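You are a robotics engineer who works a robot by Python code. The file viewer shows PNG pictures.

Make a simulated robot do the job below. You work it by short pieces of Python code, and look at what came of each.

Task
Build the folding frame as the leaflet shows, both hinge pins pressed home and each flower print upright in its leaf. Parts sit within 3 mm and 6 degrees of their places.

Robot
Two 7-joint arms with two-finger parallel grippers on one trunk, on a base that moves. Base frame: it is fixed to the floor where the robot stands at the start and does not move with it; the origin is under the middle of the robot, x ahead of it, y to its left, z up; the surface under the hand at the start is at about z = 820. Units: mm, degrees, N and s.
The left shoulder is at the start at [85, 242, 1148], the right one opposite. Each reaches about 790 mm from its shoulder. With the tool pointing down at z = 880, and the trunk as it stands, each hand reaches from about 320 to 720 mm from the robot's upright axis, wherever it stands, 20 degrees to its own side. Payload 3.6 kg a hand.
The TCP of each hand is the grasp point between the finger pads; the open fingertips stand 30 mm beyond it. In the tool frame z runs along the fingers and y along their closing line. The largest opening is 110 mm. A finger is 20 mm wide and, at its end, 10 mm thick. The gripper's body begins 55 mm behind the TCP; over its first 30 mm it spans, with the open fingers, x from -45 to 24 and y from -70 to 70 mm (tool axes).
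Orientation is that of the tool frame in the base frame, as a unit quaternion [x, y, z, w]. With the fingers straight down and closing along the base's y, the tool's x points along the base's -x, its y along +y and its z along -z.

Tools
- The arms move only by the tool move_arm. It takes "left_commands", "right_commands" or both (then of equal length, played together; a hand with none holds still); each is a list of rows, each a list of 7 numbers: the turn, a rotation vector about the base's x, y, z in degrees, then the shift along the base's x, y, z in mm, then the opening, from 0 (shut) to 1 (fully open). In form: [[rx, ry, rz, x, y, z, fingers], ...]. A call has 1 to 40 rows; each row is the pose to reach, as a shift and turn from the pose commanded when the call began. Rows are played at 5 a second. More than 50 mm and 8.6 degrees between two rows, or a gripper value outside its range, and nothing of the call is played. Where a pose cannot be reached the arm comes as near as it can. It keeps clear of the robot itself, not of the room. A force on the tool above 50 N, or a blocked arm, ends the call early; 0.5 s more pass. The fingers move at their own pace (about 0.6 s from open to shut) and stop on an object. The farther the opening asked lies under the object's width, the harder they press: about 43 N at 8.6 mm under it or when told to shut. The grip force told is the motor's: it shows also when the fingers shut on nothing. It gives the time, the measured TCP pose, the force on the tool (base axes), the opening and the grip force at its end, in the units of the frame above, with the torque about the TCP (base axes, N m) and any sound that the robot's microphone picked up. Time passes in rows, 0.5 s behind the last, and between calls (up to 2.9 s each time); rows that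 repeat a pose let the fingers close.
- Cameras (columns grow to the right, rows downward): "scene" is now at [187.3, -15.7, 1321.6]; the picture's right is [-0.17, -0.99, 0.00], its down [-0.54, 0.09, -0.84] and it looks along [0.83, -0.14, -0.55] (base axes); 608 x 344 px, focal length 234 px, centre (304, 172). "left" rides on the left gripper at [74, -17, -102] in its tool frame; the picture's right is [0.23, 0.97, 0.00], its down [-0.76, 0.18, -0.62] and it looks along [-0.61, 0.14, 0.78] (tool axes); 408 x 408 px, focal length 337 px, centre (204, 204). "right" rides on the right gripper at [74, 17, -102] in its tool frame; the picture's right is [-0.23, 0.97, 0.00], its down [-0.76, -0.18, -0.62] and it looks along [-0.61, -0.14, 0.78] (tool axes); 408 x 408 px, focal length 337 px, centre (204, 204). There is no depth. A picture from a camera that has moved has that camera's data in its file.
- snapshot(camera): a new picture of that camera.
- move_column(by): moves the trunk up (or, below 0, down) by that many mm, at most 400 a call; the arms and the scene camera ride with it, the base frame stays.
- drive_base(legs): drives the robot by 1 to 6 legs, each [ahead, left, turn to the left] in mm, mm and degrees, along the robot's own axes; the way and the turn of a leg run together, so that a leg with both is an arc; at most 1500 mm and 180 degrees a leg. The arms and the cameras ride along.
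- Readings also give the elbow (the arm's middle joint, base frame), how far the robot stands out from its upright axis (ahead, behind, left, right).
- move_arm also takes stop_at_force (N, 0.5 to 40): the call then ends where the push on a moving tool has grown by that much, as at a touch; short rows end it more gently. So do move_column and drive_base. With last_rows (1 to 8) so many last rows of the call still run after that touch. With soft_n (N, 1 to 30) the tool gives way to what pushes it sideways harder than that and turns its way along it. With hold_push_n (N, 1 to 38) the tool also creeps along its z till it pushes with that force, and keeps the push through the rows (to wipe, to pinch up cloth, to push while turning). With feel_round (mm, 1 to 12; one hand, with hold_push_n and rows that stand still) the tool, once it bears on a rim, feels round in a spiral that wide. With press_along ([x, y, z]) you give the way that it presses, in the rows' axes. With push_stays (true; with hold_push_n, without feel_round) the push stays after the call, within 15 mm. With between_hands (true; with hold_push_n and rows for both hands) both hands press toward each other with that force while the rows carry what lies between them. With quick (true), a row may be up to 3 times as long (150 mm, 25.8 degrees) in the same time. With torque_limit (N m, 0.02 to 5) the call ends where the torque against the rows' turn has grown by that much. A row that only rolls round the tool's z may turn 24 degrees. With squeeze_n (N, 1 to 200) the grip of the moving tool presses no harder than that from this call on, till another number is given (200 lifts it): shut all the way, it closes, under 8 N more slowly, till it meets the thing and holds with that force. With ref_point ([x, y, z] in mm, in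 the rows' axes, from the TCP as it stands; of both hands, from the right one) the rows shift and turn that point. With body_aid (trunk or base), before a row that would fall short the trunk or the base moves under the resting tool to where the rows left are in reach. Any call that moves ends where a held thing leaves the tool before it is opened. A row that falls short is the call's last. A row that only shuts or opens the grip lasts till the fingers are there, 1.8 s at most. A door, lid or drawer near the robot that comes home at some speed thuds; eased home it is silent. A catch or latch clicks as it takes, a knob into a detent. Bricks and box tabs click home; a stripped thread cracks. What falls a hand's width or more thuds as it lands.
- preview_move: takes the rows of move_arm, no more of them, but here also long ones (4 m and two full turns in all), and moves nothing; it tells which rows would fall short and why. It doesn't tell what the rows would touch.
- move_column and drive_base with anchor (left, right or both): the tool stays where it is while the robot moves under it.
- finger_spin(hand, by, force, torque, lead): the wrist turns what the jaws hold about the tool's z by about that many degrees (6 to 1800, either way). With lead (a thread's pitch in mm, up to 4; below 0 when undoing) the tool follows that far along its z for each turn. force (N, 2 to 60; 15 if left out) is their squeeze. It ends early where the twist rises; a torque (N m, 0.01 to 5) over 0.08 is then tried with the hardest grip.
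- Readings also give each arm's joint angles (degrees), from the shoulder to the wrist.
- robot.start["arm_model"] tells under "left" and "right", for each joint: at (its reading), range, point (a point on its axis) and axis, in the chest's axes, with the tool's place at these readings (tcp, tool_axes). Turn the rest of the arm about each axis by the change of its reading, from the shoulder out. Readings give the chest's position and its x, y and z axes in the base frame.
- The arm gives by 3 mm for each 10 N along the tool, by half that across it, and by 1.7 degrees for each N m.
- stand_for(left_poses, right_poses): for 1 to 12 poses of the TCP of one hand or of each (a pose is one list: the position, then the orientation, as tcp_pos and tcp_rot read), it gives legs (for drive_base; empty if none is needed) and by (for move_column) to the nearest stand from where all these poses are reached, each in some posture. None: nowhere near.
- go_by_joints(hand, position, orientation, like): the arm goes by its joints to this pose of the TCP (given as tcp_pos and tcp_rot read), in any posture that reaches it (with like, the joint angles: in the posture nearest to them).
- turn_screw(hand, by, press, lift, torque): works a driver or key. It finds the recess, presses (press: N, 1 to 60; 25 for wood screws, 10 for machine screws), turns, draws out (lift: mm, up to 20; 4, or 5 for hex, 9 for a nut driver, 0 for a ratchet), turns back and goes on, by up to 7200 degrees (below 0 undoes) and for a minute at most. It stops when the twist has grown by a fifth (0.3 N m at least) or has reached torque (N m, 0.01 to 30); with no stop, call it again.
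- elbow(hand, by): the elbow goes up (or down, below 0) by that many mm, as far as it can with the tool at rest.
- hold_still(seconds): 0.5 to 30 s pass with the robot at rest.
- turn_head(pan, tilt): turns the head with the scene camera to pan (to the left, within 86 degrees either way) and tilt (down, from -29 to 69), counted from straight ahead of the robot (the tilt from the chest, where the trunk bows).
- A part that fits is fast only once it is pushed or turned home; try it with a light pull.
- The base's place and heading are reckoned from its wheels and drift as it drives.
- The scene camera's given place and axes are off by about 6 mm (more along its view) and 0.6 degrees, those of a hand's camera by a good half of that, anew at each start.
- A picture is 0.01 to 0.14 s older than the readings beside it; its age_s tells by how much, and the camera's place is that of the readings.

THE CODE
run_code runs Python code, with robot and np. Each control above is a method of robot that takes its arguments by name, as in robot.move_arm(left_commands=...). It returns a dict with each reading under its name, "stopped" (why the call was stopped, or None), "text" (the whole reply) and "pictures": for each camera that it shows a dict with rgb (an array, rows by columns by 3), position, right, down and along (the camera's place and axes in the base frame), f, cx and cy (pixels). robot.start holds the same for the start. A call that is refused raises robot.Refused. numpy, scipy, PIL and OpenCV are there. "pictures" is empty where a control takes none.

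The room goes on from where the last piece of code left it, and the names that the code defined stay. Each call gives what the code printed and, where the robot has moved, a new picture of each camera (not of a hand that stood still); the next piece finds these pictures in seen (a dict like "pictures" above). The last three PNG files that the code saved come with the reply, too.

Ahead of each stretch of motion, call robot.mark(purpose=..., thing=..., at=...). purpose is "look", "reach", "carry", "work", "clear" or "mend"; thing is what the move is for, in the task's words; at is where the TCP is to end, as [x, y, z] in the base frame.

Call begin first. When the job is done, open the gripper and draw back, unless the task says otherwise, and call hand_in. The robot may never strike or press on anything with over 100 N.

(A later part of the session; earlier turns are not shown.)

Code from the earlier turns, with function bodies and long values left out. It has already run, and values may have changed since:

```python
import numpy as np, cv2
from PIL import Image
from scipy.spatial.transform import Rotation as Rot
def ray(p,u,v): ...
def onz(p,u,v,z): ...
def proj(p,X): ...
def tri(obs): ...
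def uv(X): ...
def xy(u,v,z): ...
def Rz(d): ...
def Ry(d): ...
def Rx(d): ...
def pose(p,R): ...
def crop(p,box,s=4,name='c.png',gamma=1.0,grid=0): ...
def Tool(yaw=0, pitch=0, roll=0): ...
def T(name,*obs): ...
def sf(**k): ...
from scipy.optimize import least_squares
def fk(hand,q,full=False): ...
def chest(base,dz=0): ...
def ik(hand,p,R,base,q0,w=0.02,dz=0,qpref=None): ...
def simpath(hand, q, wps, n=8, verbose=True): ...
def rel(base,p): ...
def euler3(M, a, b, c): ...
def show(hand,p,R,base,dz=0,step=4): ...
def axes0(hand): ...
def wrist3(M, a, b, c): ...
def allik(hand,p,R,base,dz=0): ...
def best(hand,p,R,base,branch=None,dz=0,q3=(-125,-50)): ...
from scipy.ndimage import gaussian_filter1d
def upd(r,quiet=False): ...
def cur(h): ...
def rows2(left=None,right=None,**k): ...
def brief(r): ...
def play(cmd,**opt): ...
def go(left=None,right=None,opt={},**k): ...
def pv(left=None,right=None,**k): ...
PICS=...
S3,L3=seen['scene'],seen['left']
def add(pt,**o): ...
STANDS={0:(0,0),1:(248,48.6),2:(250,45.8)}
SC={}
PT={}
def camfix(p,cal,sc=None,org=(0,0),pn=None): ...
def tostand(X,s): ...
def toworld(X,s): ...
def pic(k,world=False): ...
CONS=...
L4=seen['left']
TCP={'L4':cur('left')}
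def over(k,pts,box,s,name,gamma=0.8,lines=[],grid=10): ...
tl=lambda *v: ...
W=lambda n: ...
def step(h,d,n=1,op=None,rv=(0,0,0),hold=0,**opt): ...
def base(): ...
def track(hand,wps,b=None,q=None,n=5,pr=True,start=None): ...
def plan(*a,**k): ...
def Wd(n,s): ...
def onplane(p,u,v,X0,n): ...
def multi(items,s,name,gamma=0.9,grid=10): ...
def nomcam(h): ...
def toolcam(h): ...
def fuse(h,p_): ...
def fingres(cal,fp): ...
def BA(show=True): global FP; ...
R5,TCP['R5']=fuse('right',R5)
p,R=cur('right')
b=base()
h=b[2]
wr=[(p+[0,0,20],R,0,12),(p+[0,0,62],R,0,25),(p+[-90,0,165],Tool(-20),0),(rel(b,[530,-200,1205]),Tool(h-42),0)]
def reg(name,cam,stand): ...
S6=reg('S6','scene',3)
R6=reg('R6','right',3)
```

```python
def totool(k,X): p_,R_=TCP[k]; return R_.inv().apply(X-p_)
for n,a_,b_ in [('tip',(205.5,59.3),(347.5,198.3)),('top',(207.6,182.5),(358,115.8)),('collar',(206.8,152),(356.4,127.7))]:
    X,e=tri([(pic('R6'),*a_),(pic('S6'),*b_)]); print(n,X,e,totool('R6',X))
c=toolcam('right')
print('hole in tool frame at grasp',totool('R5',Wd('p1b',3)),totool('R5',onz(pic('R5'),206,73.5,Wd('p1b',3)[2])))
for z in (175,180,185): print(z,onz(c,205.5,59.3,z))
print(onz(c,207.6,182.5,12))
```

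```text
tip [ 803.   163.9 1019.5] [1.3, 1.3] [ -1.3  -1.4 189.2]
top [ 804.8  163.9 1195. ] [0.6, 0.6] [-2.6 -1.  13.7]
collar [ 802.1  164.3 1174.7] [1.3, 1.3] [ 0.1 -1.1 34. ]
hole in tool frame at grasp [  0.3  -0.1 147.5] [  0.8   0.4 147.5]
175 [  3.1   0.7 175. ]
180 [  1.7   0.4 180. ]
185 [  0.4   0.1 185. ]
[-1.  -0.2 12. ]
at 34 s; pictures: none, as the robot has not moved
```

```python
bC=(60,-350,20)
t=robot.stand_for(left_poses=[pose(rel(bC,[560,500,1000]),Tool(50)),pose(rel(bC,[150,780,1000]),Tool(100))],right_poses=[pose(rel(bC,[560,-500,1000]),Tool(-10)),pose(rel(bC,[150,-780,1000]),Tool(-60))])
print(t['text']); b=base()
if t.get('legs'): print(rel(b,[*t['legs'][0][:2],0]))
def leg(to):
    b=base(); dth=to[2]-b[2]; d=Rz(-(b[2]+dth/2)).apply([to[0]-b[0],to[1]-b[1],0]); k=np.sinc(np.radians(dth)/2/np.pi)
    return [float(d[0]/k),float(d[1]/k),float(dth)]
print(leg(bC))
```

```text
legs: None
by: None
[-337.62515752943335, -288.2675588098859, -8.8]
at 34 s; pictures: scene
```

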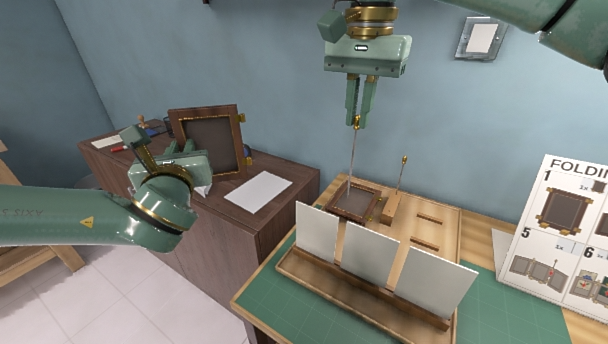

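```python
for bb in [(60,-350,20),(0,-450,20),(60,-500,20)]:
    t=robot.stand_for(left_poses=[pose(rel(bb,[520,260,950]),Tool(20)),pose(rel(bb,[430,100,950]),Tool(20))],right_poses=[pose(rel(bb,[560,-400,950]),Tool(0)),pose(rel(bb,[250,-650,950]),Tool(-40))])
    print(t['text'].replace('\n',' '), rel(b,[*t['legs'][0][:2],0]) if t.get('legs') else '')
```

```text
legs: [[-150.0, -225.0, 0.0]] by: 200.0 [ 225.1 -217.8    0. ]
legs: None by: None 
legs: None by: None
at 34 s; pictures: scene
```

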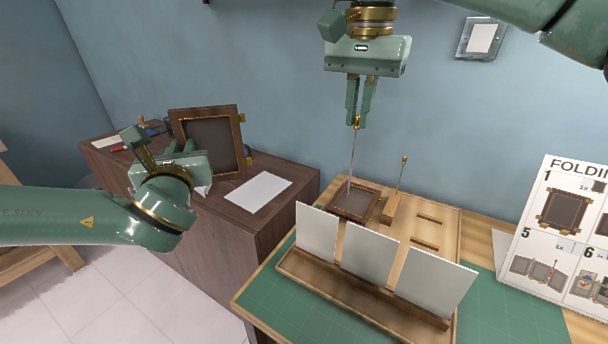

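```python
robot.mark(purpose="carry",thing="left leaf",at=[525,-110,918])
r=upd(robot.drive_base(legs=[leg(bC)]),True); brief(r); print(base())
```

```text
t 40.8 stopped stopped in leg 1: the robot was blocked (the scanner: something stands in the base's way); the commanded pose is now the measured one
  left [ 641.5  150.3 1116.8] [0.684, 0.179, 0.686, -0.174] F [ 0.5  0.9 -2. ] T [0.05, 0.08, -0.02] w 17.0 g 43.6 q [117, 34, -116, 116, 36, -103, -37]
  right [ 690.8 -175.1 1206.9] [0.148, 0.989, 0.001, 0.0] F [-0.4 -1.1 -0.4] T [0.01, 0.01, 0.01] w 11.5 g 42.9 q [135, 25, -100, 70, -111, 132, -143]
  >> stops so far: 1
  >> stopped in leg 1: the robot was blocked (the scanner: something stands in the base's way); the commanded pose is now the measured one
(129.5, -233.4, 22.9)
at 41 s; pictures: scene, right, left
```

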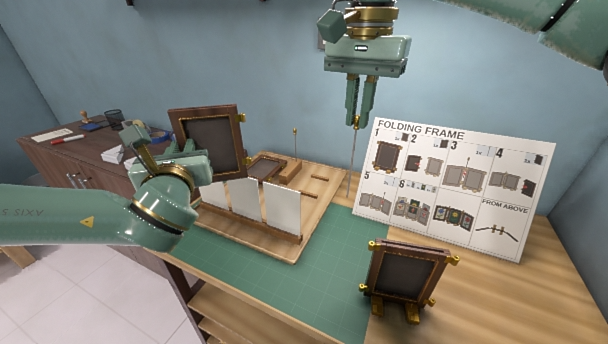

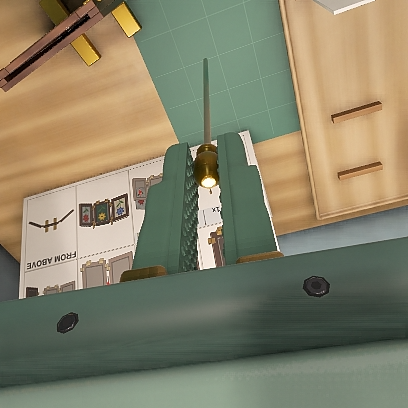

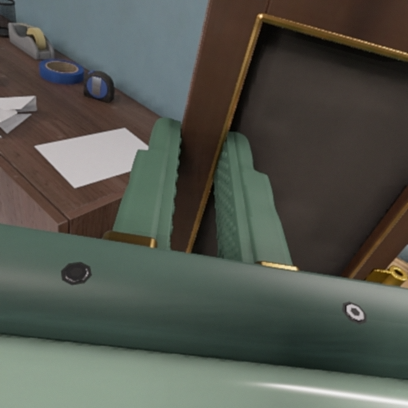

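```python
STANDS[4]=base()[:2]; SC[4]=SC[3].copy()
S7=reg('S7','scene',4); R7=reg('R7','right',4)
b=base(); print(r['text'])
def sfw(**k):
    t=robot.stand_for(**k); 
    if t.get('legs') is None: return None
    x,y,h_=base()
    for l in t['legs']:
        d=Rz(h_).apply([l[0],l[1],0]); x+=d[0]; y+=d[1]; h_+=l[2]
    return (round(x),round(y),round(h_)),t['by']
print(sfw(left_poses=[pose([525,-110,918],Tool(30,90,180)),pose([500,-60,1000],Tool(30,90,180))],right_poses=[pose([606,-227,1190],Tool(-15)),pose([606,-227,1022],Tool(-15))]))
# push the same job backwards / sideways to see which stands count as free
for dx,dy in [(-100,0),(-200,0),(-300,0),(-100,-100),(-100,-200),(0,-200),(0,-300),(-200,100),(-300,100)]:
    o=np.array([dx,dy,0])
    print(dx,dy,sfw(left_poses=[pose(o+[525,-110,918],Tool(30,90,180))],right_poses=[pose(o+[606,-227,1190],Tool(-15)),pose(o+[606,-227,1022],Tool(-15))]))
```

```text
t: 40.8
left_tcp_pos: [641.5, 150.3, 1116.8]
left_tcp_rot: [0.684, 0.179, 0.686, -0.174]
left_force: [0.5, 0.9, -2.0]
left_wrist_torque: [0.05, 0.08, -0.02]
left_gripper_width: 17.0
left_grasp_force: 43.6
left_joint angles: [116.8, 33.6, -115.6, 116.5, 35.7, -102.9, -37.0]
left_elbow: [297.8, 264.3, 1217.1]
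right_tcp_pos: [690.8, -175.1, 1206.9]
right_tcp_rot: [0.148, 0.989, 0.001, 0.0]
right_force: [-0.4, -1.1, -0.4]
right_wrist_torque: [0.01, 0.01, 0.01]
right_gripper_width: 11.5
right_grasp_force: 42.9
right_joint angles: [134.7, 24.6, -100.2, 69.8, -110.7, 132.5, -142.6]
right_elbow: [565.7, -423.9, 1312.5]
trunk travel left (down, up): [-266.0, 497.0]
robot x, y, heading: [129.5, -233.4, 22.9]
stands out: [653.0, 317.0, 463.0, 418.0]
chest position: [188.2, -207.0, 1153.2]
chest axes: [[0.9065, 0.3817, -0.1805], [-0.3881, 0.9216, 0.0], [0.1663, 0.07, 0.9836]]
head pan, tilt: [-9.6, 33.1]
stops so far: 1
stopped in leg 1: the robot was blocked (the scanner: something stands in the base's way); the commanded pose is now the measured one
((130, -233, 23), 100.0)
-100 0 ((130, -233, 23), 100.0)
-200 0 ((31, -193, 23), 100.0)
-300 0 ((-67, -154, 8), 100.0)
-100 -100 ((31, -193, -7), 0.0)
-100 -200 ((199, -204, 83), -100.0)
0 -200 ((199, -204, 113), 0.0)
0 -300 ((312, -1052, 83), -100.0)
-200 100 ((130, -233, 23), 200.0)
-300 100 ((-67, -154, 23), 100.0)
at 41 s; pictures: scene
```

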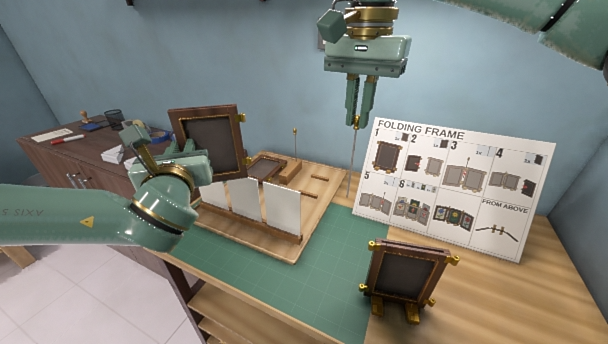

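```python
res=[]
for dz in (0,100):
 for h in range(-20,26,5):
  for x in range(-20,131,25):
    for y in (-210,-180,-150,-100):
        bb=(x,y,h)
        m1,q1,e1=best('left',[525,-110,918],Tool(30,90,180),bb,-1,dz,q3=(-125,-40))
        if m1<12 or q1[3]<35: continue
        m2,q2,_=best('right',[606,-227,1188],Tool(h-35),bb,1,dz)
        if m2<10 or q2[3]<35: continue
        m3,q3,_=best('right',[606,-227,1022],Tool(h-35),bb,1,dz)
        res.append((min(m1,m2,m3),bb+(dz,),q1,q2,q3,e1))
res.sort(key=lambda t:-t[0])
for t in res[:6]+[t for t in res if t[1][3]==0][:8]: print(round(t[0]),t[1],*[q.round(0) for q in t[2:]])
```

```text
35 (105, -210, 0, 100) [  24.   12.  -73.   97.  -27. -129.  -43.] [ 118.   12.  -90.   82. -113.  117. -114.] [  98.   13.  -93.   87. -125.  104. -104.] [268.  68. 948.]
34 (130, -210, 0, 100) [  17.   11.  -70.  100.  -36. -125.  -47.] [ 118.   14.  -89.   89. -112.  117. -108.] [  98.   15.  -93.   94. -126.  104.  -99.] [260.  65. 941.]
33 (80, -210, 0, 100) [  28.   11.  -74.   94.  -24. -128.  -43.] [ 118.   10.  -91.   75. -114.  118. -119.] [  95.   11.  -89.   80. -129.  108. -111.] [264.  65. 954.]
33 (130, -210, 5, 100) [  24.   10.  -79.   96.  -27. -130.  -43.] [ 120.   21.  -91.   95. -110.  115. -109.] [ 104.   21. -102.  100. -117.   95.  -96.] [271.  69. 947.]
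32 (105, -210, 5, 100) [  28.    9.  -79.   94.  -24. -129.  -42.] [ 117.   20.  -89.   89. -116.  120. -115.] [ 101.   21.  -98.   94. -120.   99. -102.] [266.  66. 953.]
32 (130, -180, -5, 100) [  15.    9.  -68.   98.  -36. -130.  -45.] [ 118.   12.  -89.   86. -113.  117. -109.] [  97.   13.  -93.   91. -126.  105.  -99.] [273.  70. 939.]
31 (105, -210, 5, 0) [  29.    8.  -74.  111.  -25. -131.  -61.] [ 133.   16.  -95.   77. -104.  125. -126.] [ 111.   21.  -92.   93. -116.  111. -109.] [275.  65. 856.]
31 (80, -210, 5, 0) [  34.    8.  -73.  108.  -21. -131.  -59.] [ 132.   13.  -97.   70. -106.  126. -132.] [ 108.   19.  -89.   86. -122.  115. -116.] [272.  65. 865.]
31 (55, -210, 5, 0) [  38.    8.  -74.  104.  -17. -130.  -57.] [ 131.   10.  -98.   61. -108.  128. -139.] [ 108.   17.  -89.   79. -122.  115. -121.] [268.  66. 875.]
30 (130, -210, 5, 0) [  22.    8.  -72.  114.  -35. -125.  -67.] [ 134.   18.  -94.   83. -102.  124. -121.] [ 114.   22.  -95.   99. -111.  107. -103.] [264.  58. 845.]
29 (55, -180, 0, 0) [  35.    6.  -71.  104.  -18. -134.  -56.] [ 128.    7.  -93.   57. -115.  132. -141.] [ 107.   14.  -89.   76. -123.  116. -121.] [279.  68. 869.]
29 (80, -180, 0, 0) [  31.    6.  -71.  107.  -23. -134.  -58.] [ 129.   10.  -92.   66. -113.  131. -134.] [ 107.   16.  -88.   83. -122.  116. -116.] [283.  68. 859.]
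29 (105, -210, 0, 0) [  16.    7.  -60.  115.  -45. -114.  -74.] [ 129.    8.  -89.   70. -113.  131. -128.] [ 110.   13.  -91.   86. -118.  112. -108.] [232.  42. 839.]
29 (105, -180, 0, 0) [  27.    6.  -71.  110.  -27. -134.  -60.] [ 132.   13.  -95.   74. -105.  126. -127.] [ 110.   18.  -92.   90. -117.  111. -109.] [287.  67. 851.]
at 41 s; pictures: none, as the robot has not moved
```

```python
bC=(55,-200,5)
r=upd(robot.drive_base(legs=[leg(bC)]),True); brief(r); print(base())
```

```text
t 42.5 stopped None
  left [ 658.    6. 1119.] [0.703, 0.069, 0.704, -0.066] F [-0.5 -1.3 -1.2] T [0.07, 0.02, 0.03] w 17.0 g 42.8 q [117, 34, -116, 117, 36, -103, -37]
  right [ 606.9 -315.7 1208.3] [0.3, 0.954, 0.001, -0.002] F [-0.4  0.7 -0.5] T [0.03, -0.01, 0.01] w 11.5 g 43.5 q [135, 25, -100, 70, -111, 132, -143]
  >> stops so far: 1
(53.4, -200.4, 5.2)
at 43 s; pictures: scene, right, left
```

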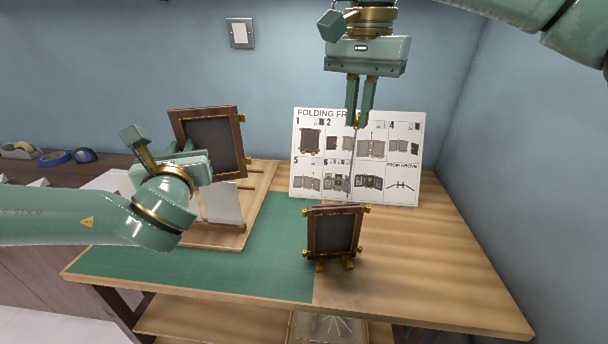

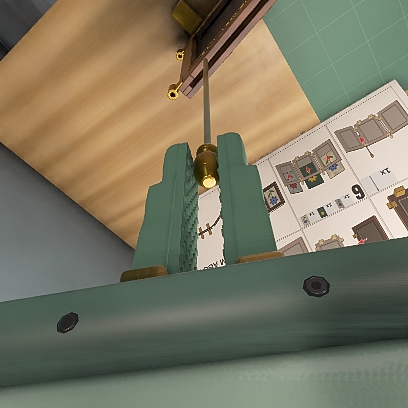

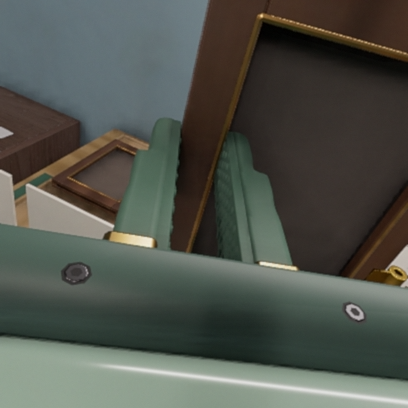

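```python
STANDS[5]=base()[:2]; SC[5]=SC[4].copy()
S8=reg('S8','scene',5); R8=reg('R8','right',5); L9=reg('L9','left',5)
multi([(R7,(10,170,170,305))],8,'a.png')
multi([(R7,(0,0,150,100)),(R8,(160,40,210,110))],6,'b.png',0.8)
multi([(S7,(350,225,470,330)),(S8,(295,195,380,280))],7,'c.png',0.8)
```

```text
at 43 s; pictures: a.png, b.png, c.png
```

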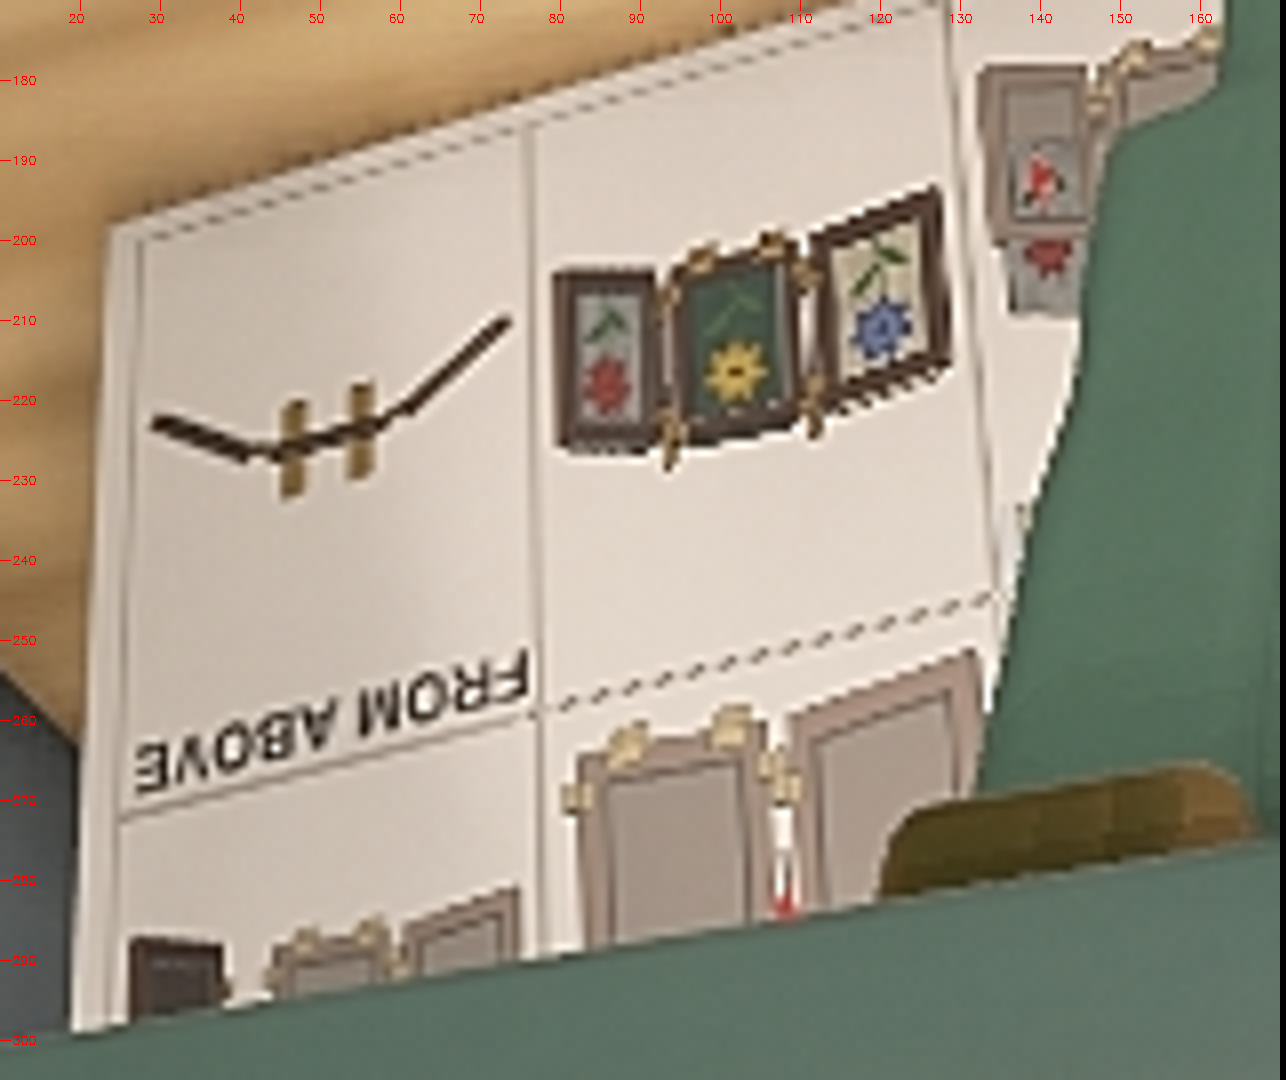

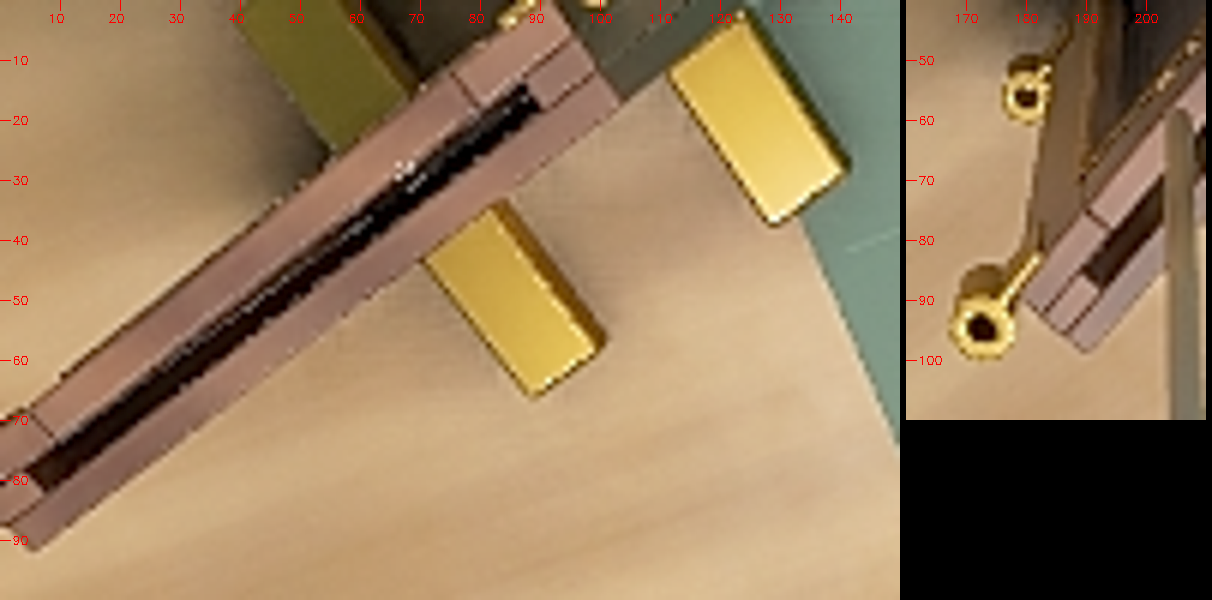

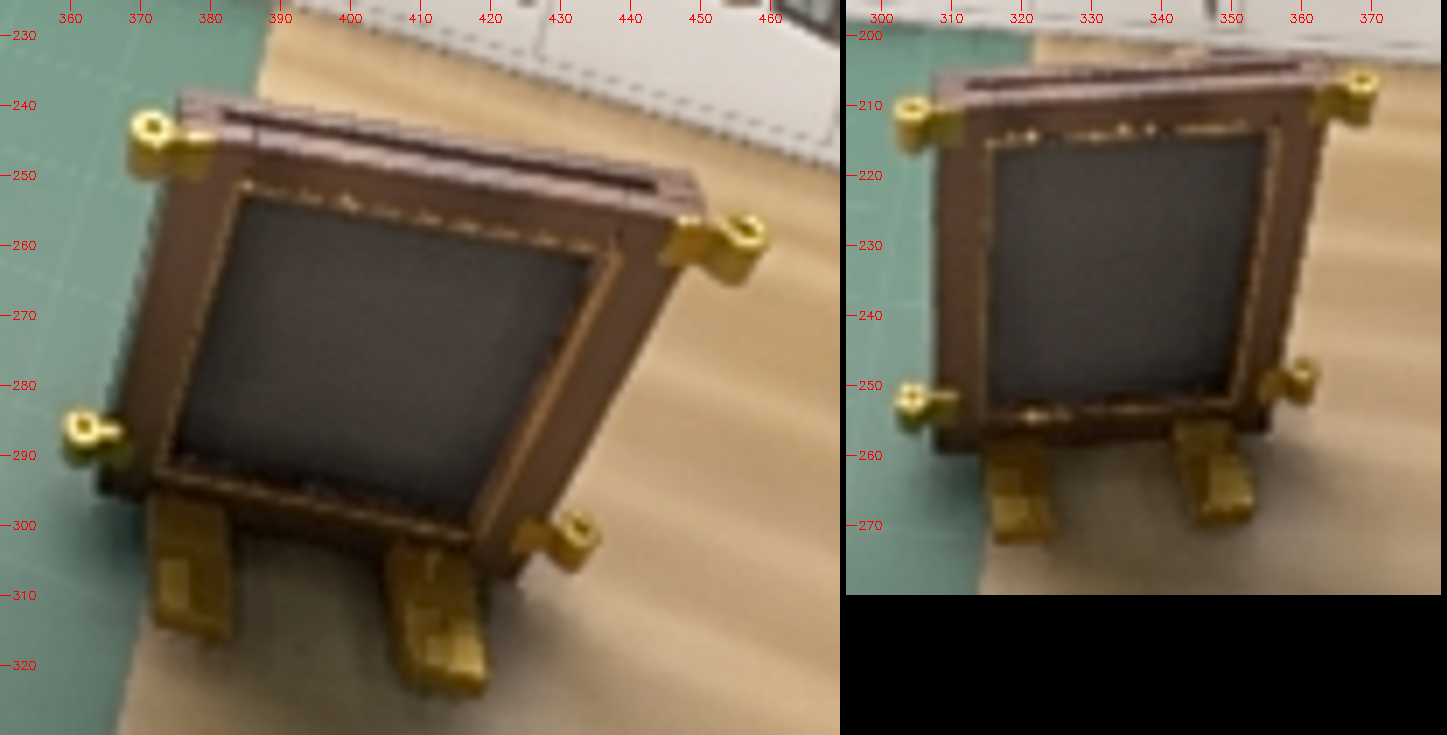

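```python
add('kTL',S7=(371.7,243),S8=(304.3,210.5)); add('kTR',S7=(456.3,257.7),S8=(368.5,206.7),R8=(172.6,94.4))
add('kBL',S7=(361.8,285.7),S8=(304.4,251.6)); add('kBR',S7=(432.3,300.3),S8=(360.3,247.8),R8=(179.9,56))
add('lfBR',R7=(23.8,198.6)); add('lfTR',S2=(276,107),S7=(556,143),S8=(425,114))
add('mBL',R7=(103.7,16.7),R0=(232.7,218.7),S7=(375.5,238)); add('mBR',R7=(5.6,91.8),R8=(190,99),R0=(125.3,238.8),S7=(449,250))
add('sL',R7=(89,16.2),R0=(222.7,216),S7=(381.5,241.3),S1=(391.5,252.5),S2=(251,249.3))
add('sR',R7=(5.5,80),R8=(191,86.3),R0=(130.7,232.7),S7=(443.6,251.6),S1=(436,235.5),S2=(289.5,217))
add('p1b',R5=(206,73.5))
CONS.append(lambda d:(np.array([d[n][2] for n in('mBR','sL','sR')])-d['mBL'][2])/0.2)
BA()
for n in ('kTL','kTR','kBL','kBR','mBL','mBR','sL','sR','lfBL','lfBR','lfTL','lfTR','tFR'): print(n,Wd(n,5))
def rectify(k,o,ex,ey,xr,yr,s,world=True):
    p_=pic(k,world); xs=np.arange(xr[0],xr[1],1/s); ys=np.arange(yr[1],yr[0],-1/s)
    X=o+xs[None,:,None]*ex+ys[:,None,None]*ey; u=(proj(p_,X)-0.5).astype(np.float32)
    return cv2.remap(p_['rgb'],u[...,0],u[...,1],cv2.INTER_CUBIC)
ex=PT['lfBR']-PT['lfBL']; print(np.linalg.norm(ex)); ex/=np.linalg.norm(ex); ey=PT['lfTL']-PT['lfBL']; print(np.linalg.norm(ey)); ey-=ex*(ey@ex); ey/=np.linalg.norm(ey)
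im=rectify('R7',PT['lfBL'],ex,ey,(305,420),(30,110),10); Image.fromarray(im).save('a.png')
```

```text
cost 163.4 dof 293 FP [ 9.8  1.1 30.2]
scene [-0.73, -3.68, -5.37, 0.27, 0.02, -0.05] +- [0.74, 1.05, 0.8, 0.09, 0.08, 0.07]
left [0.9, 2.29, 3.11, -0.09, 0.54, 0.03] +- [0.3, 0.5, 0.75, 0.11, 0.1, 0.08]
right [-1.07, -1.71, -3.66, -0.07, -0.13, 0.24] +- [0.29, 0.49, 0.76, 0.09, 0.09, 0.08]
{0: [0.0, 0.0, 0.0], 1: [-1.16, -1.7, 0.22], 2: [-0.76, -0.43, 0.38], 3: [-2.14, -2.16, -0.27], 4: [-3.3, 1.6, -0.12], 5: [-2.51, 3.02, -0.21]}
  big S4 B_nh [-0.3  1.3]
  big S8 lfTR [ 0.2 -1.4]
kTL [ 608.5 -227.9  991.5]
kTR [ 609.5 -367.   991.5]
kBL [ 608.5 -227.9  858. ]
kBR [ 609.5 -367.   858. ]
mBL [ 623.7 -235.1  991.2]
mBR [ 625.2 -359.1  991.2]
sL [ 617.2 -245.5  991.3]
sR [ 617.8 -349.3  991.3]
lfBL [ 861.4 -195.   827.6]
lfBR [ 777.  -606.   827.4]
lfTL [1007.6 -225.8 1087.7]
lfTR [ 920.8 -632.6 1088.6]
tFR [ 409.2 -650.4  827.4]
419.5440734482284
299.9723288882374
at 43 s; pictures: a.png
```

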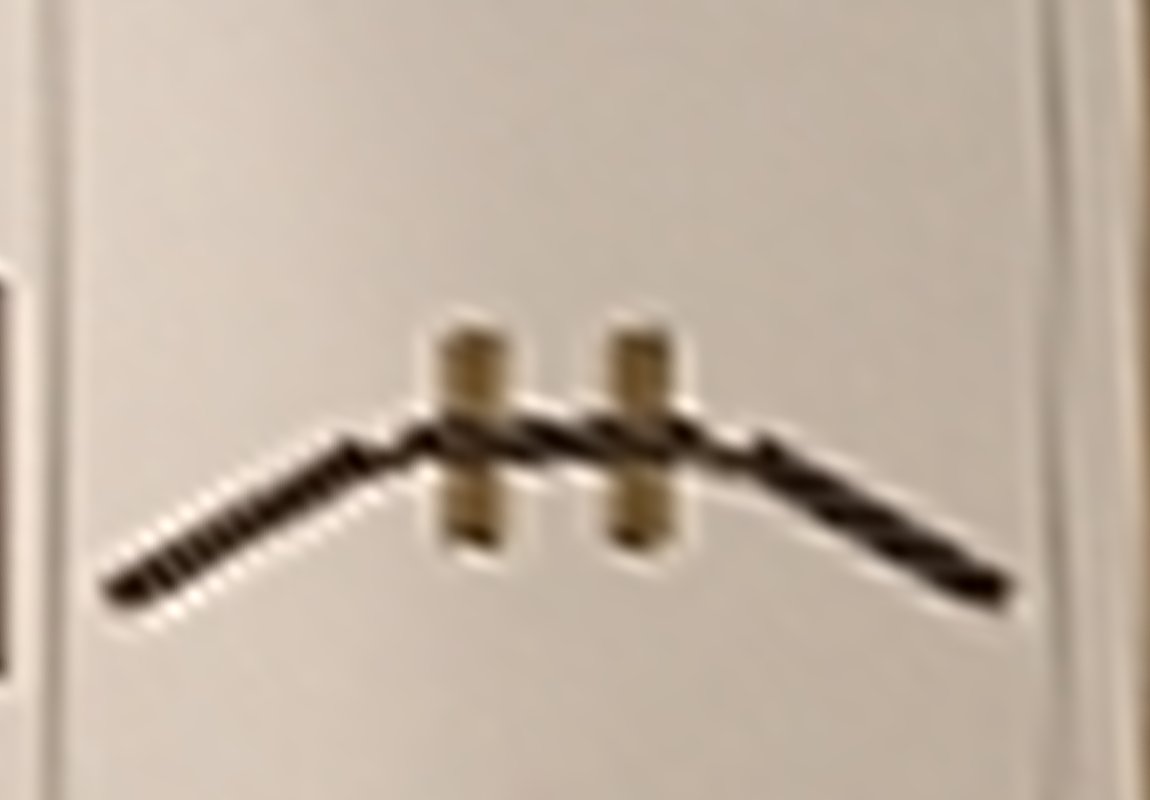

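```python
for n in ('A_no','A_nh','A_fo','A_fh','Aw_no','Aw_nh','Aw_fo','Aw_fh'): print(n,uv(Wd(n,2)),totool('L5',Wd(n,2)))
T('mid bot L',(pic('S7',1),363.5,295.5),(pic('S8',1),307.5,259.3),(pic('R0',1),222.7,135))
T('mid bot R',(pic('S7',1),424,307.7),(pic('S8',1),355.7,256.3),(pic('R0',1),141,153))
T('foot L',(pic('S7',1),371.7,314.5),(pic('S8',1),316,272.7),(pic('R0',1),205.5,114.3))
T('mid front L',(pic('R0',1),231.7,209.5),(pic('R7',1),92.5,0.5),(pic('S7',1),376,244))
T('mid front R',(pic('R0',1),120.3,229.3),(pic('R8',1),179.8,90),(pic('S7',1),450.7,256))
multi([(L9,(325,235,408,300)),(L9,(230,0,300,60))],9,'a.png',0.7)
multi([(S8,(160,95,260,190)),(S7,(160,95,260,190))],7,'b.png',0.7)
multi([(L3,(330,85,375,130)),(L3,(280,190,320,225)),(L4,(340,230,405,285))],9,'c.png',0.8)
```

```text
A_no [872.9  83.  854.3] [73.3 -8.  21. ]
A_nh [873.2 206.7 854.3] [ 72.9 115.7  20.7]
A_fo [1041.2   82.3  854.4] [-94.9  -8.8  20. ]
A_fh [1041.5  206.5  854.4] [-95.4 115.3  19.7]
Aw_no [888.5  99.9 856.3] [57.7  8.9 18.9]
Aw_nh [888.7 189.9 856.4] [57.4 98.9 18.6]
Aw_fo [1020.5   99.6  856.3] [-74.2   8.5  18.1]
Aw_fh [1021.2  189.   856.3] [-75.1  97.9  17.9]
mid bot L xyz [ 600.7 -234.3  834.5] uv [ 636.5 -103.2  834.5] [1.3, 0.8, 0.6]
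mid bot R xyz [ 606.1 -358.3  826.6] uv [ 667.8 -223.3  826.6] [0.4, 0.2, 0.2]
foot L xyz [ 569.6 -252.   824.7] uv [ 609.8 -127.   824.7] [0.7, 0.4, 0.7]
mid front L xyz [ 607.4 -234.   990.9] uv [ 642.9 -101.5  990.9] [1.3, 0.3, 1.2]
mid front R xyz [ 609.2 -358.7  989.8] uv [ 670.8 -223.1  989.8] [0.5, 0.2, 0.4]
at 43 s; pictures: a.png, b.png, c.png
```

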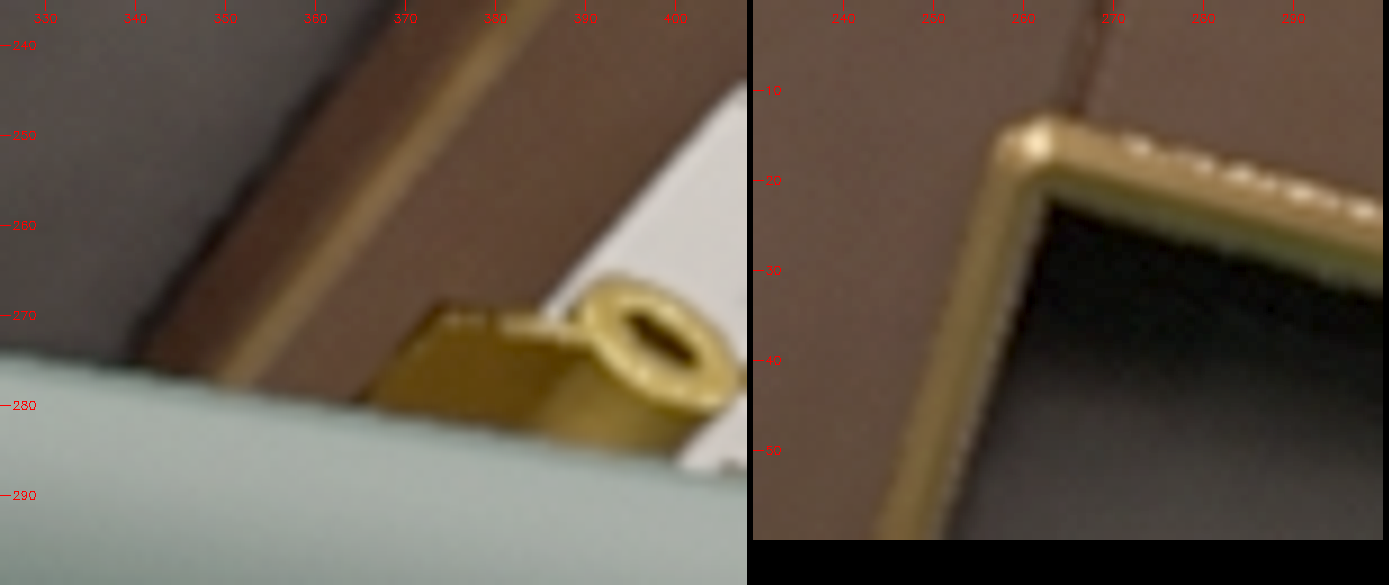

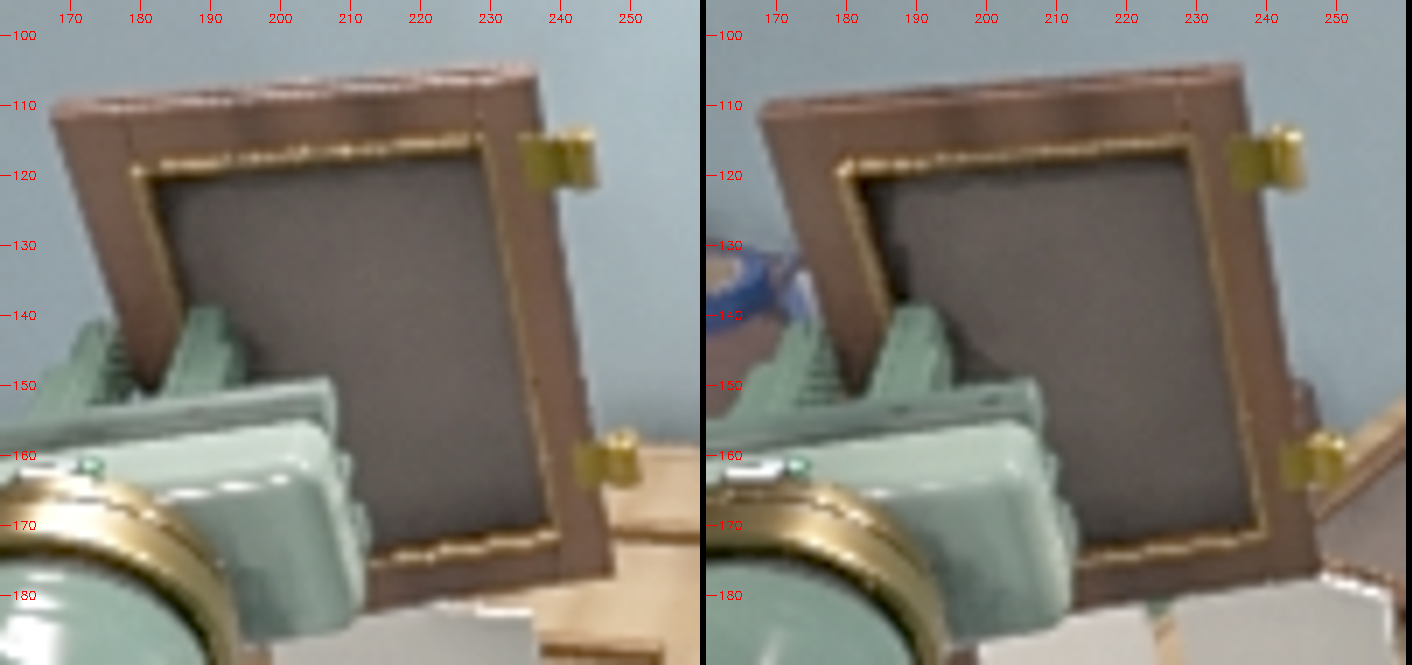

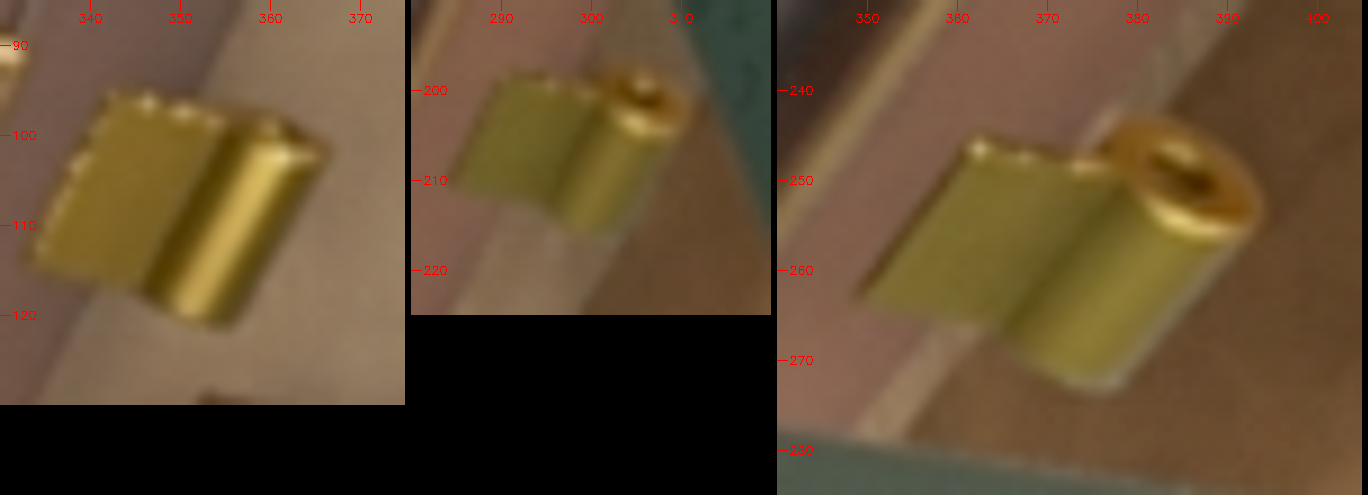

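```python
add('Ak_lo',L3=(305.6,201),L4=(385,249.3),L2=(379.3,156.7),S2=(52.3,271.8))
add('Ak_up',L3=(360.3,100),L2=(380.8,90.5),S2=(49.7,307))
BA(False)
def frameA():
    a_=(PT['A_no']+PT['A_nh']-PT['A_fo']-PT['A_fh']); a_/=np.linalg.norm(a_); c_=np.array([0,0,-1.]); b_=np.cross(c_,a_)
    return PT['A_nh'],np.c_[a_,b_,c_]
o,M=frameA()
for n in ('A_no','A_nh','A_fo','A_fh','Aw_no','Aw_nh','Aw_fo','Aw_fh','Ak_up','Ak_lo'): print(n,(PT[n]-o)@M)
```

```text
A_no [   0.  -123.9    0. ]
A_nh [0. 0. 0.]
A_fo [-168.5 -124.1    0. ]
A_fh [-168.5    0.2    0. ]
Aw_no [ -15.8 -106.9   -1.8]
Aw_nh [-15.6 -16.7  -1.9]
Aw_fo [-147.9 -106.8   -1.8]
Aw_fh [-148.3  -17.3   -1.8]
Ak_up [-17.1   8.4  -1.1]
Ak_lo [-117.2    8.6   -0.3]
at 43 s; pictures: none, as the robot has not moved
```

```python
# leaf model: x up (0 = top edge), y toward the right seen from the front (0 = leaf's middle), z into the leaf (0 = front face)
MOD=dict(TL=(0,-62,0),TR=(0,62,0),BL=(-168.3,-62,0),BR=(-168.3,62,0),wTL=(-15.7,-45,-1.8),wTR=(-15.7,45,-1.8),wBL=(-148.1,-45,-1.8),wBR=(-148.1,45,-1.8),
         uR=(-17.1,69.9,-0.7),lR=(-117.2,69.9,-0.7),uL=(-17.1,-69.9,-0.7),lL=(-117.2,-69.9,-0.7))
MOD={k:np.array(v,float) for k,v in MOD.items()}
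def camin(k,tk):
    p_,R_=TCP[tk]; c=pic(k); return dict(c,position=R_.inv().apply(c['position']-p_),right=R_.inv().apply(c['right']),down=R_.inv().apply(c['down']),along=R_.inv().apply(c['along']))
def fitpose(obs,lines,x0,prior,show=True):
    # obs: (cam,model point,pixel,sigma); lines: (cam,P,Q,pixel,sigma); x = shift, rotvec(deg)
    x0=np.array(x0,float)
    def f(x):
        R_=Rot.from_rotvec(np.radians(x[3:]))
        o=[(proj(c,R_.apply(X)+x[:3])-u)/s for c,X,u,s in obs]
        for c,A,B,u,s in lines:
            a_,b_=proj(c,R_.apply([A,B])+x[:3]); d=(b_-a_)/np.linalg.norm(b_-a_); o.append([((u[0]-a_[0])*d[1]-(u[1]-a_[1])*d[0])/s])
        return np.concatenate(o+[(x-x0)/prior])
    s=least_squares(f,x0)
    if show: print('fit',s.x.round(2).tolist(),'sd',np.sqrt(np.diag(np.linalg.inv(s.jac.T@s.jac))).round(2).tolist(),'\n res',s.fun.round(1))
    return s.x
def edgepts(p_,A,B,kind,n=12,hw=4,chan=None,t=(0.05,0.95)):
    # sub-pixel edge or ridge points near the picture segment A-B
    from scipy.ndimage import map_coordinates
    g=p_['rgb'].astype(float)@(np.array(chan) if chan is not None else np.ones(3)/3); A=np.array(A,float);B=np.array(B,float); d=(B-A)/np.linalg.norm(B-A); nn=np.array([-d[1],d[0]]); out=[]
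    s=np.arange(-hw,hw+.01,.1)
    for a_ in np.linspace(*t,n):
        c=A+(B-A)*a_; P_=c+s[:,None,None]*nn+np.arange(-2,2.1,1)[None,:,None]*d
        v=map_coordinates(g,[P_[...,1]-.5,P_[...,0]-.5],order=3,mode='nearest').mean(1)
        if kind=='ridge': w=np.maximum(v-(v.max()+np.median(v[[0,-1]]))/2,0); o=(w@s)/w.sum()
        elif kind=='valley': w=np.maximum((v.min()+min(v[0],v[-1]))/2-v,0); o=(w@s)/(w.sum()+1e-9)
        else: o=s[np.argmax(abs(np.gradient(gaussian_filter1d(v,4))))]
        out.append(c+o*nn)
    return np.array(out)
cL=toolcam('left'); cS=camin('S8','L9')
obs=[(cL,MOD['lR'],(398.2,272.7),.7),(cL,MOD['wTL'],(260.8,16.6),.7)]
obs+=[(cS,MOD[n],u,.8) for n,u in dict(TL=(167.3,112),TR=(236.7,106.5),BR=(247.7,177.3),wTL=(179.7,119.3),wTR=(229,114.6),wBR=(239,171.5),uR=(241.7,114),lR=(248.3,157.3)).items()]
lines=[]
gold=(0.5,0.8,-0.6)
for A,B,a_,b_,kind,ch in [('wTL','wTR',(266,17),(404,57),'ridge',gold),('wTL','wBL',(258,24),(222,145),'ridge',gold),('wTL','wBL',(212,182),(191,247),'ridge',gold),('wTR','wBR',(351,276),(405,210),'ridge',gold),('TL','BL',(210,3),(184,118),'edge',(1,0,-1)),('TR','BR',(387,267),(406,245),'edge',None)]:
    for u in edgepts(L9,a_,b_,kind,4,6,ch): lines.append((cL,MOD[A],MOD[B],u,1.0))
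GA=fitpose(obs,lines,[73,53,20.5,0,0,0],np.array([2,1,1,1.5,1.5,1.0]))
def ap(x,X): return Rot.from_rotvec(np.radians(x[3:])).apply(X)+x[:3]
for n in ('uR','lR','BL','BR'): print(n,ap(GA,MOD[n]))
```

```text
fit [71.81, 52.36, 19.93, -1.57, 0.56, -0.14] sd [0.14, 0.17, 0.71, 0.59, 0.52, 0.12] 
 res [ 0.   1.4 -0.2 -2.7 -0.7 -1.3 -0.6 -1.1  0.3 -0.5 -0.8 -0.8 -0.5 -0.1
  0.2 -0.5  0.1 -0.1  0.3  0.5  0.4  1.2  1.   1.2 -0.7 -0.4 -0.2 -1.3
 -0.9 -1.1 -0.9 -1.2  1.2  0.9  0.7  0.6  0.7  0.5  0.5  0.2 -0.   0.1
 -0.1 -0.1 -0.6 -0.6 -0.6 -1.   0.4 -0.1]
uR [ 54.9 122.3  17.5]
lR [-45.2 122.5  18.5]
BL [-96.6  -9.2  23.3]
BR [-96.3 114.8  19.9]
at 43 s; pictures: none, as the robot has not moved
```

```python
K=Wd('kTL',5); KR=Wd('kTR',5); hd=np.degrees(np.arctan2(*(KR-K)[[0,1]]*[1,-1])); print(K,hd)
RW=Tool(hd+30,90,180); AXW=np.array([-96.3,122.3,19.3]); yW=RW.apply([0,1,0]); zW=RW.apply([0,0,1])
PW=np.array([K[0],K[1],K[2]-168.3])-RW.apply(AXW); print(PW)
RWb=RW*Rz(0.4)   # hinge-side corner a little low
print('corner heights',[(RWb.apply(ap(GA,MOD[n]))+PW)[2] for n in('BL','BR')])
wl=[(PW-60*yW+[10,0,150],Tool(hd+26,90,180),0),(PW-28*yW+[0,0,60],RWb,0,30),(PW-20*yW+[0,0,8],RWb,0,20)]
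RP=Tool(-18); wr=[(K+[0,0,184+22],RP,0)]
track('left',wl); track('right',wr+[(K+[0,0,30],RP)])
c=rows2(wl,wr); print(len(c['left_commands']),robot.preview_move(**c)['text'])
```

```text
[ 608.4 -227.9  991.3] 0.4524772793006784
[ 529.8 -132.3  919.3]
corner heights [np.float64(822.7109380117896), np.float64(822.1295193720414)]
   q [  56.   10.  -72.  127.   22. -163.  -51.] jump 21 margin 1 el [343.  93. 939.]
   q [  51.    7.  -81.  112.   15. -160.  -39.] jump 4 margin 2 el [322.  76. 915.]
   q [  48.    7.  -84.  104.    8. -152.  -37.] jump 2 margin 6 el [308.  73. 903.]
   q [ 130.   11.  -95.   60. -114.  133. -155.] jump 3 margin 17 el [ 433. -441. 1301.]
   q [ 108.   19.  -90.   80. -122.  115. -134.] jump 6 margin 23 el [ 467. -479. 1189.]
13 every row is in reach
at 43 s; pictures: scene
```

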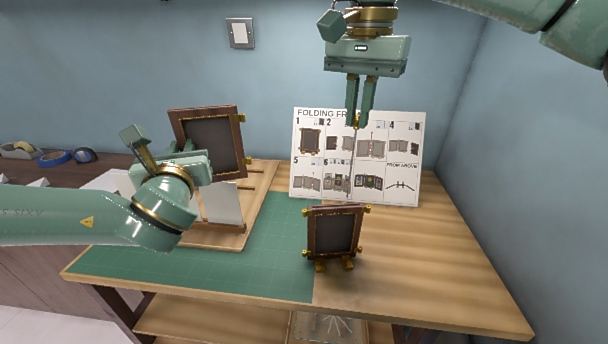

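```python
show('left',PW,RW,base(),step=2)
wl=[(PW+[25,85,130],Tool(hd+14,90,180),0),(PW-28*yW+[0,0,50],Tool(hd+27,90,180),0,30),(PW-20*yW+[0,0,8],RWb,0,20)]
track('left',wl+[(PW,RW)])
c=rows2(wl+[(PW,RW,0)],wr); print(len(c['left_commands']),robot.preview_move(**c)['text'])
```

```text
[ 12. -14. -47.  98.  64.  85.  45.] m 9 el [154. -44. 852.]
   [ 17. -10. -52.  98.  65.  93.  42.] m 13 el [174. -23. 850.]
   [ 22.  -7. -57.  98.  67. 101.  39.] m 16 el [196.  -5. 851.]
   [ 27.  -4. -62.  98.  68. 110.  36.] m 19 el [219.  12. 855.]
   [ 32.  -1. -67.  98.  68. 119.  33.] m 22 el [242.  27. 863.]
   [ 37.   1. -72.  98.  68. 128.  30.] m 24 el [266.  39. 874.]
   [ 43.   3. -78.  98.  67. 138.  26.] m 26 el [289.  49. 888.]
   [ 49.   3. -84.  98.  65. 149.  21.] m 15 el [312.  55. 905.]
   [  6. -20. -41.  98.  60.  74.  50.] m 3 el [127. -76. 862.]
   [ 10. -16. -45.  98.  63.  81.  47.] m 7 el [144. -54. 854.]
   [ 15. -12. -49.  98. -63. -89. -84.] m 11 el [164. -33. 850.]
   [ 19.  -8. -54.  98. -55. -97. -80.] m 15 el [185. -14. 850.]
   [  24.   -5.  -59.   98.  -46. -106.  -76.] m 18 el [207.   4. 853.]
   [  29.   -2.  -64.   98.  -37. -114.  -70.] m 21 el [230.  20. 859.]
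   [  35.    0.  -70.   98.  -26. -123.  -63.] m 23 el [254.  34. 869.]
   [  40.    2.  -75.   98.  -15. -133.  -54.] m 25 el [278.  44. 881.]
   [  46.    3.  -81.   98.   -1. -143.  -44.] m 21 el [301.  53. 896.]
   [  52.    4.  -87.   98.   15. -155.  -30.] m 9 el [323.  58. 914.]
   [  8. -18. -43.  98. -75. -77. -88.] m 5 el [135. -65. 857.]
   q [  90.   27. -102.  130.   47. -149.  -21.] jump 10 margin 14 el [ 388.  191. 1092.]
   q [  53.    9.  -84.  113.   18. -159.  -36.] jump 12 margin 3 el [327.  89. 922.]
   q [  51.    7.  -87.  104.   18. -159.  -29.] jump 2 margin 5 el [319.  75. 913.]
   q [  52.    4.  -87.   98.   15. -155.  -30.] jump 1 margin 6 el [323.  58. 914.]
13 every row is in reach
at 43 s; pictures: scene
```

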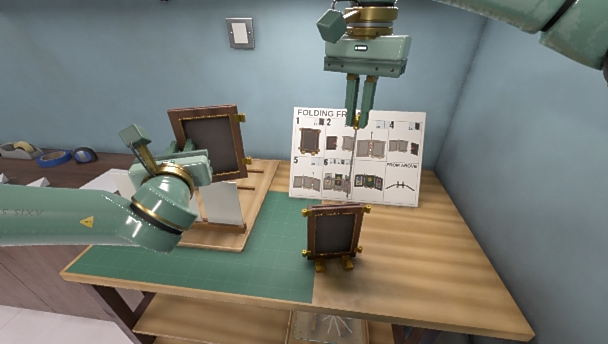

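```python
robot.mark(purpose="carry",thing="left leaf",at=PW.round().tolist())
r=go(wl,wr,mm=36)
```

```text
t 46.3 stopped None
  left [ 520.  -113.4  925.8] [0.683, 0.182, 0.682, -0.188] F [-0.5 -0.5 -0.7] T [0.06, 0.08, 0.01] w 17.0 g 43.3 q [50, 7, -86, 103, 15, -157, -31]
  right [ 607.3 -229.4 1196.9] [0.159, 0.987, 0.0, 0.0] F [ 0.1 -0.3  0.3] T [-0.03, 0.0, 0.02] w 11.5 g 42.9 q [132, 11, -99, 61, -108, 129, -153]
  >> left joints allow a turn about the tool's z of: [150.0, -250.0]
  >> right joints allow a turn about the tool's z of: [340.0, -20.0]
  >> stops so far: 1
at 46 s; pictures: scene, right, left
```

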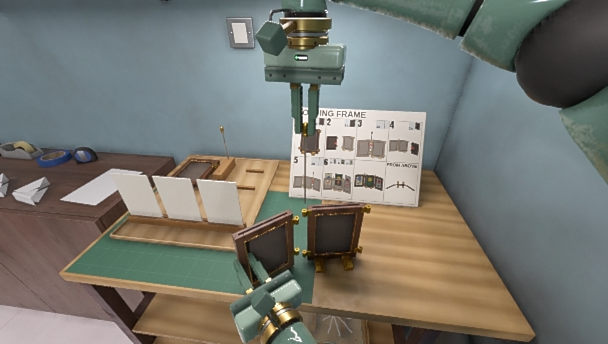

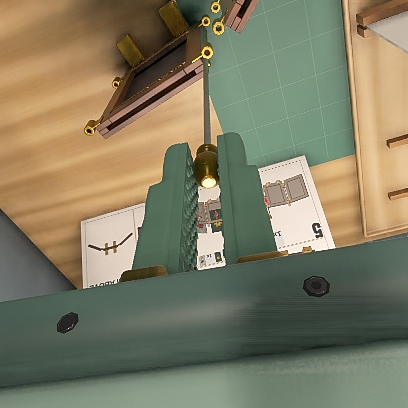

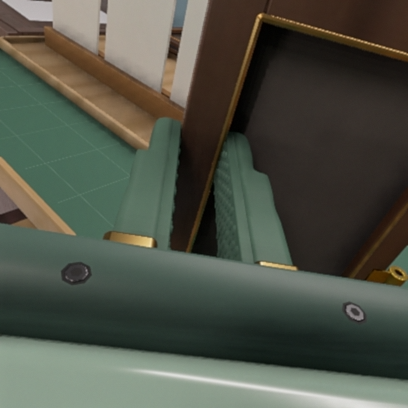

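```python
S9=reg('S9','scene',5); R9=reg('R9','right',5); L10=reg('L10','left',5)
def wingpts(G,tk,names): p_,R_=TCP[tk]; return [R_.apply(ap(G,MOD[n]))+p_ for n in names]
over('R9',[Wd(n,5) for n in('kTL','kBL','mBL','sL')]+wingpts(GA,'L10',['uR','lR','TR']),(180,0,270,75),14,'a.png',0.9,grid=5)
over('S9',[Wd(n,5) for n in('kTL','kBL')]+wingpts(GA,'L10',['uR','lR','TR','BR','TL']),(228,190,330,275),12,'b.png',0.8,grid=5)
over('R9',[Wd(n,5) for n in('kTR','kBR','mBR','sR')],(75,70,135,145),12,'c.png',0.9,grid=5)
```

```text
at 46 s; pictures: a.png, b.png, c.png
```

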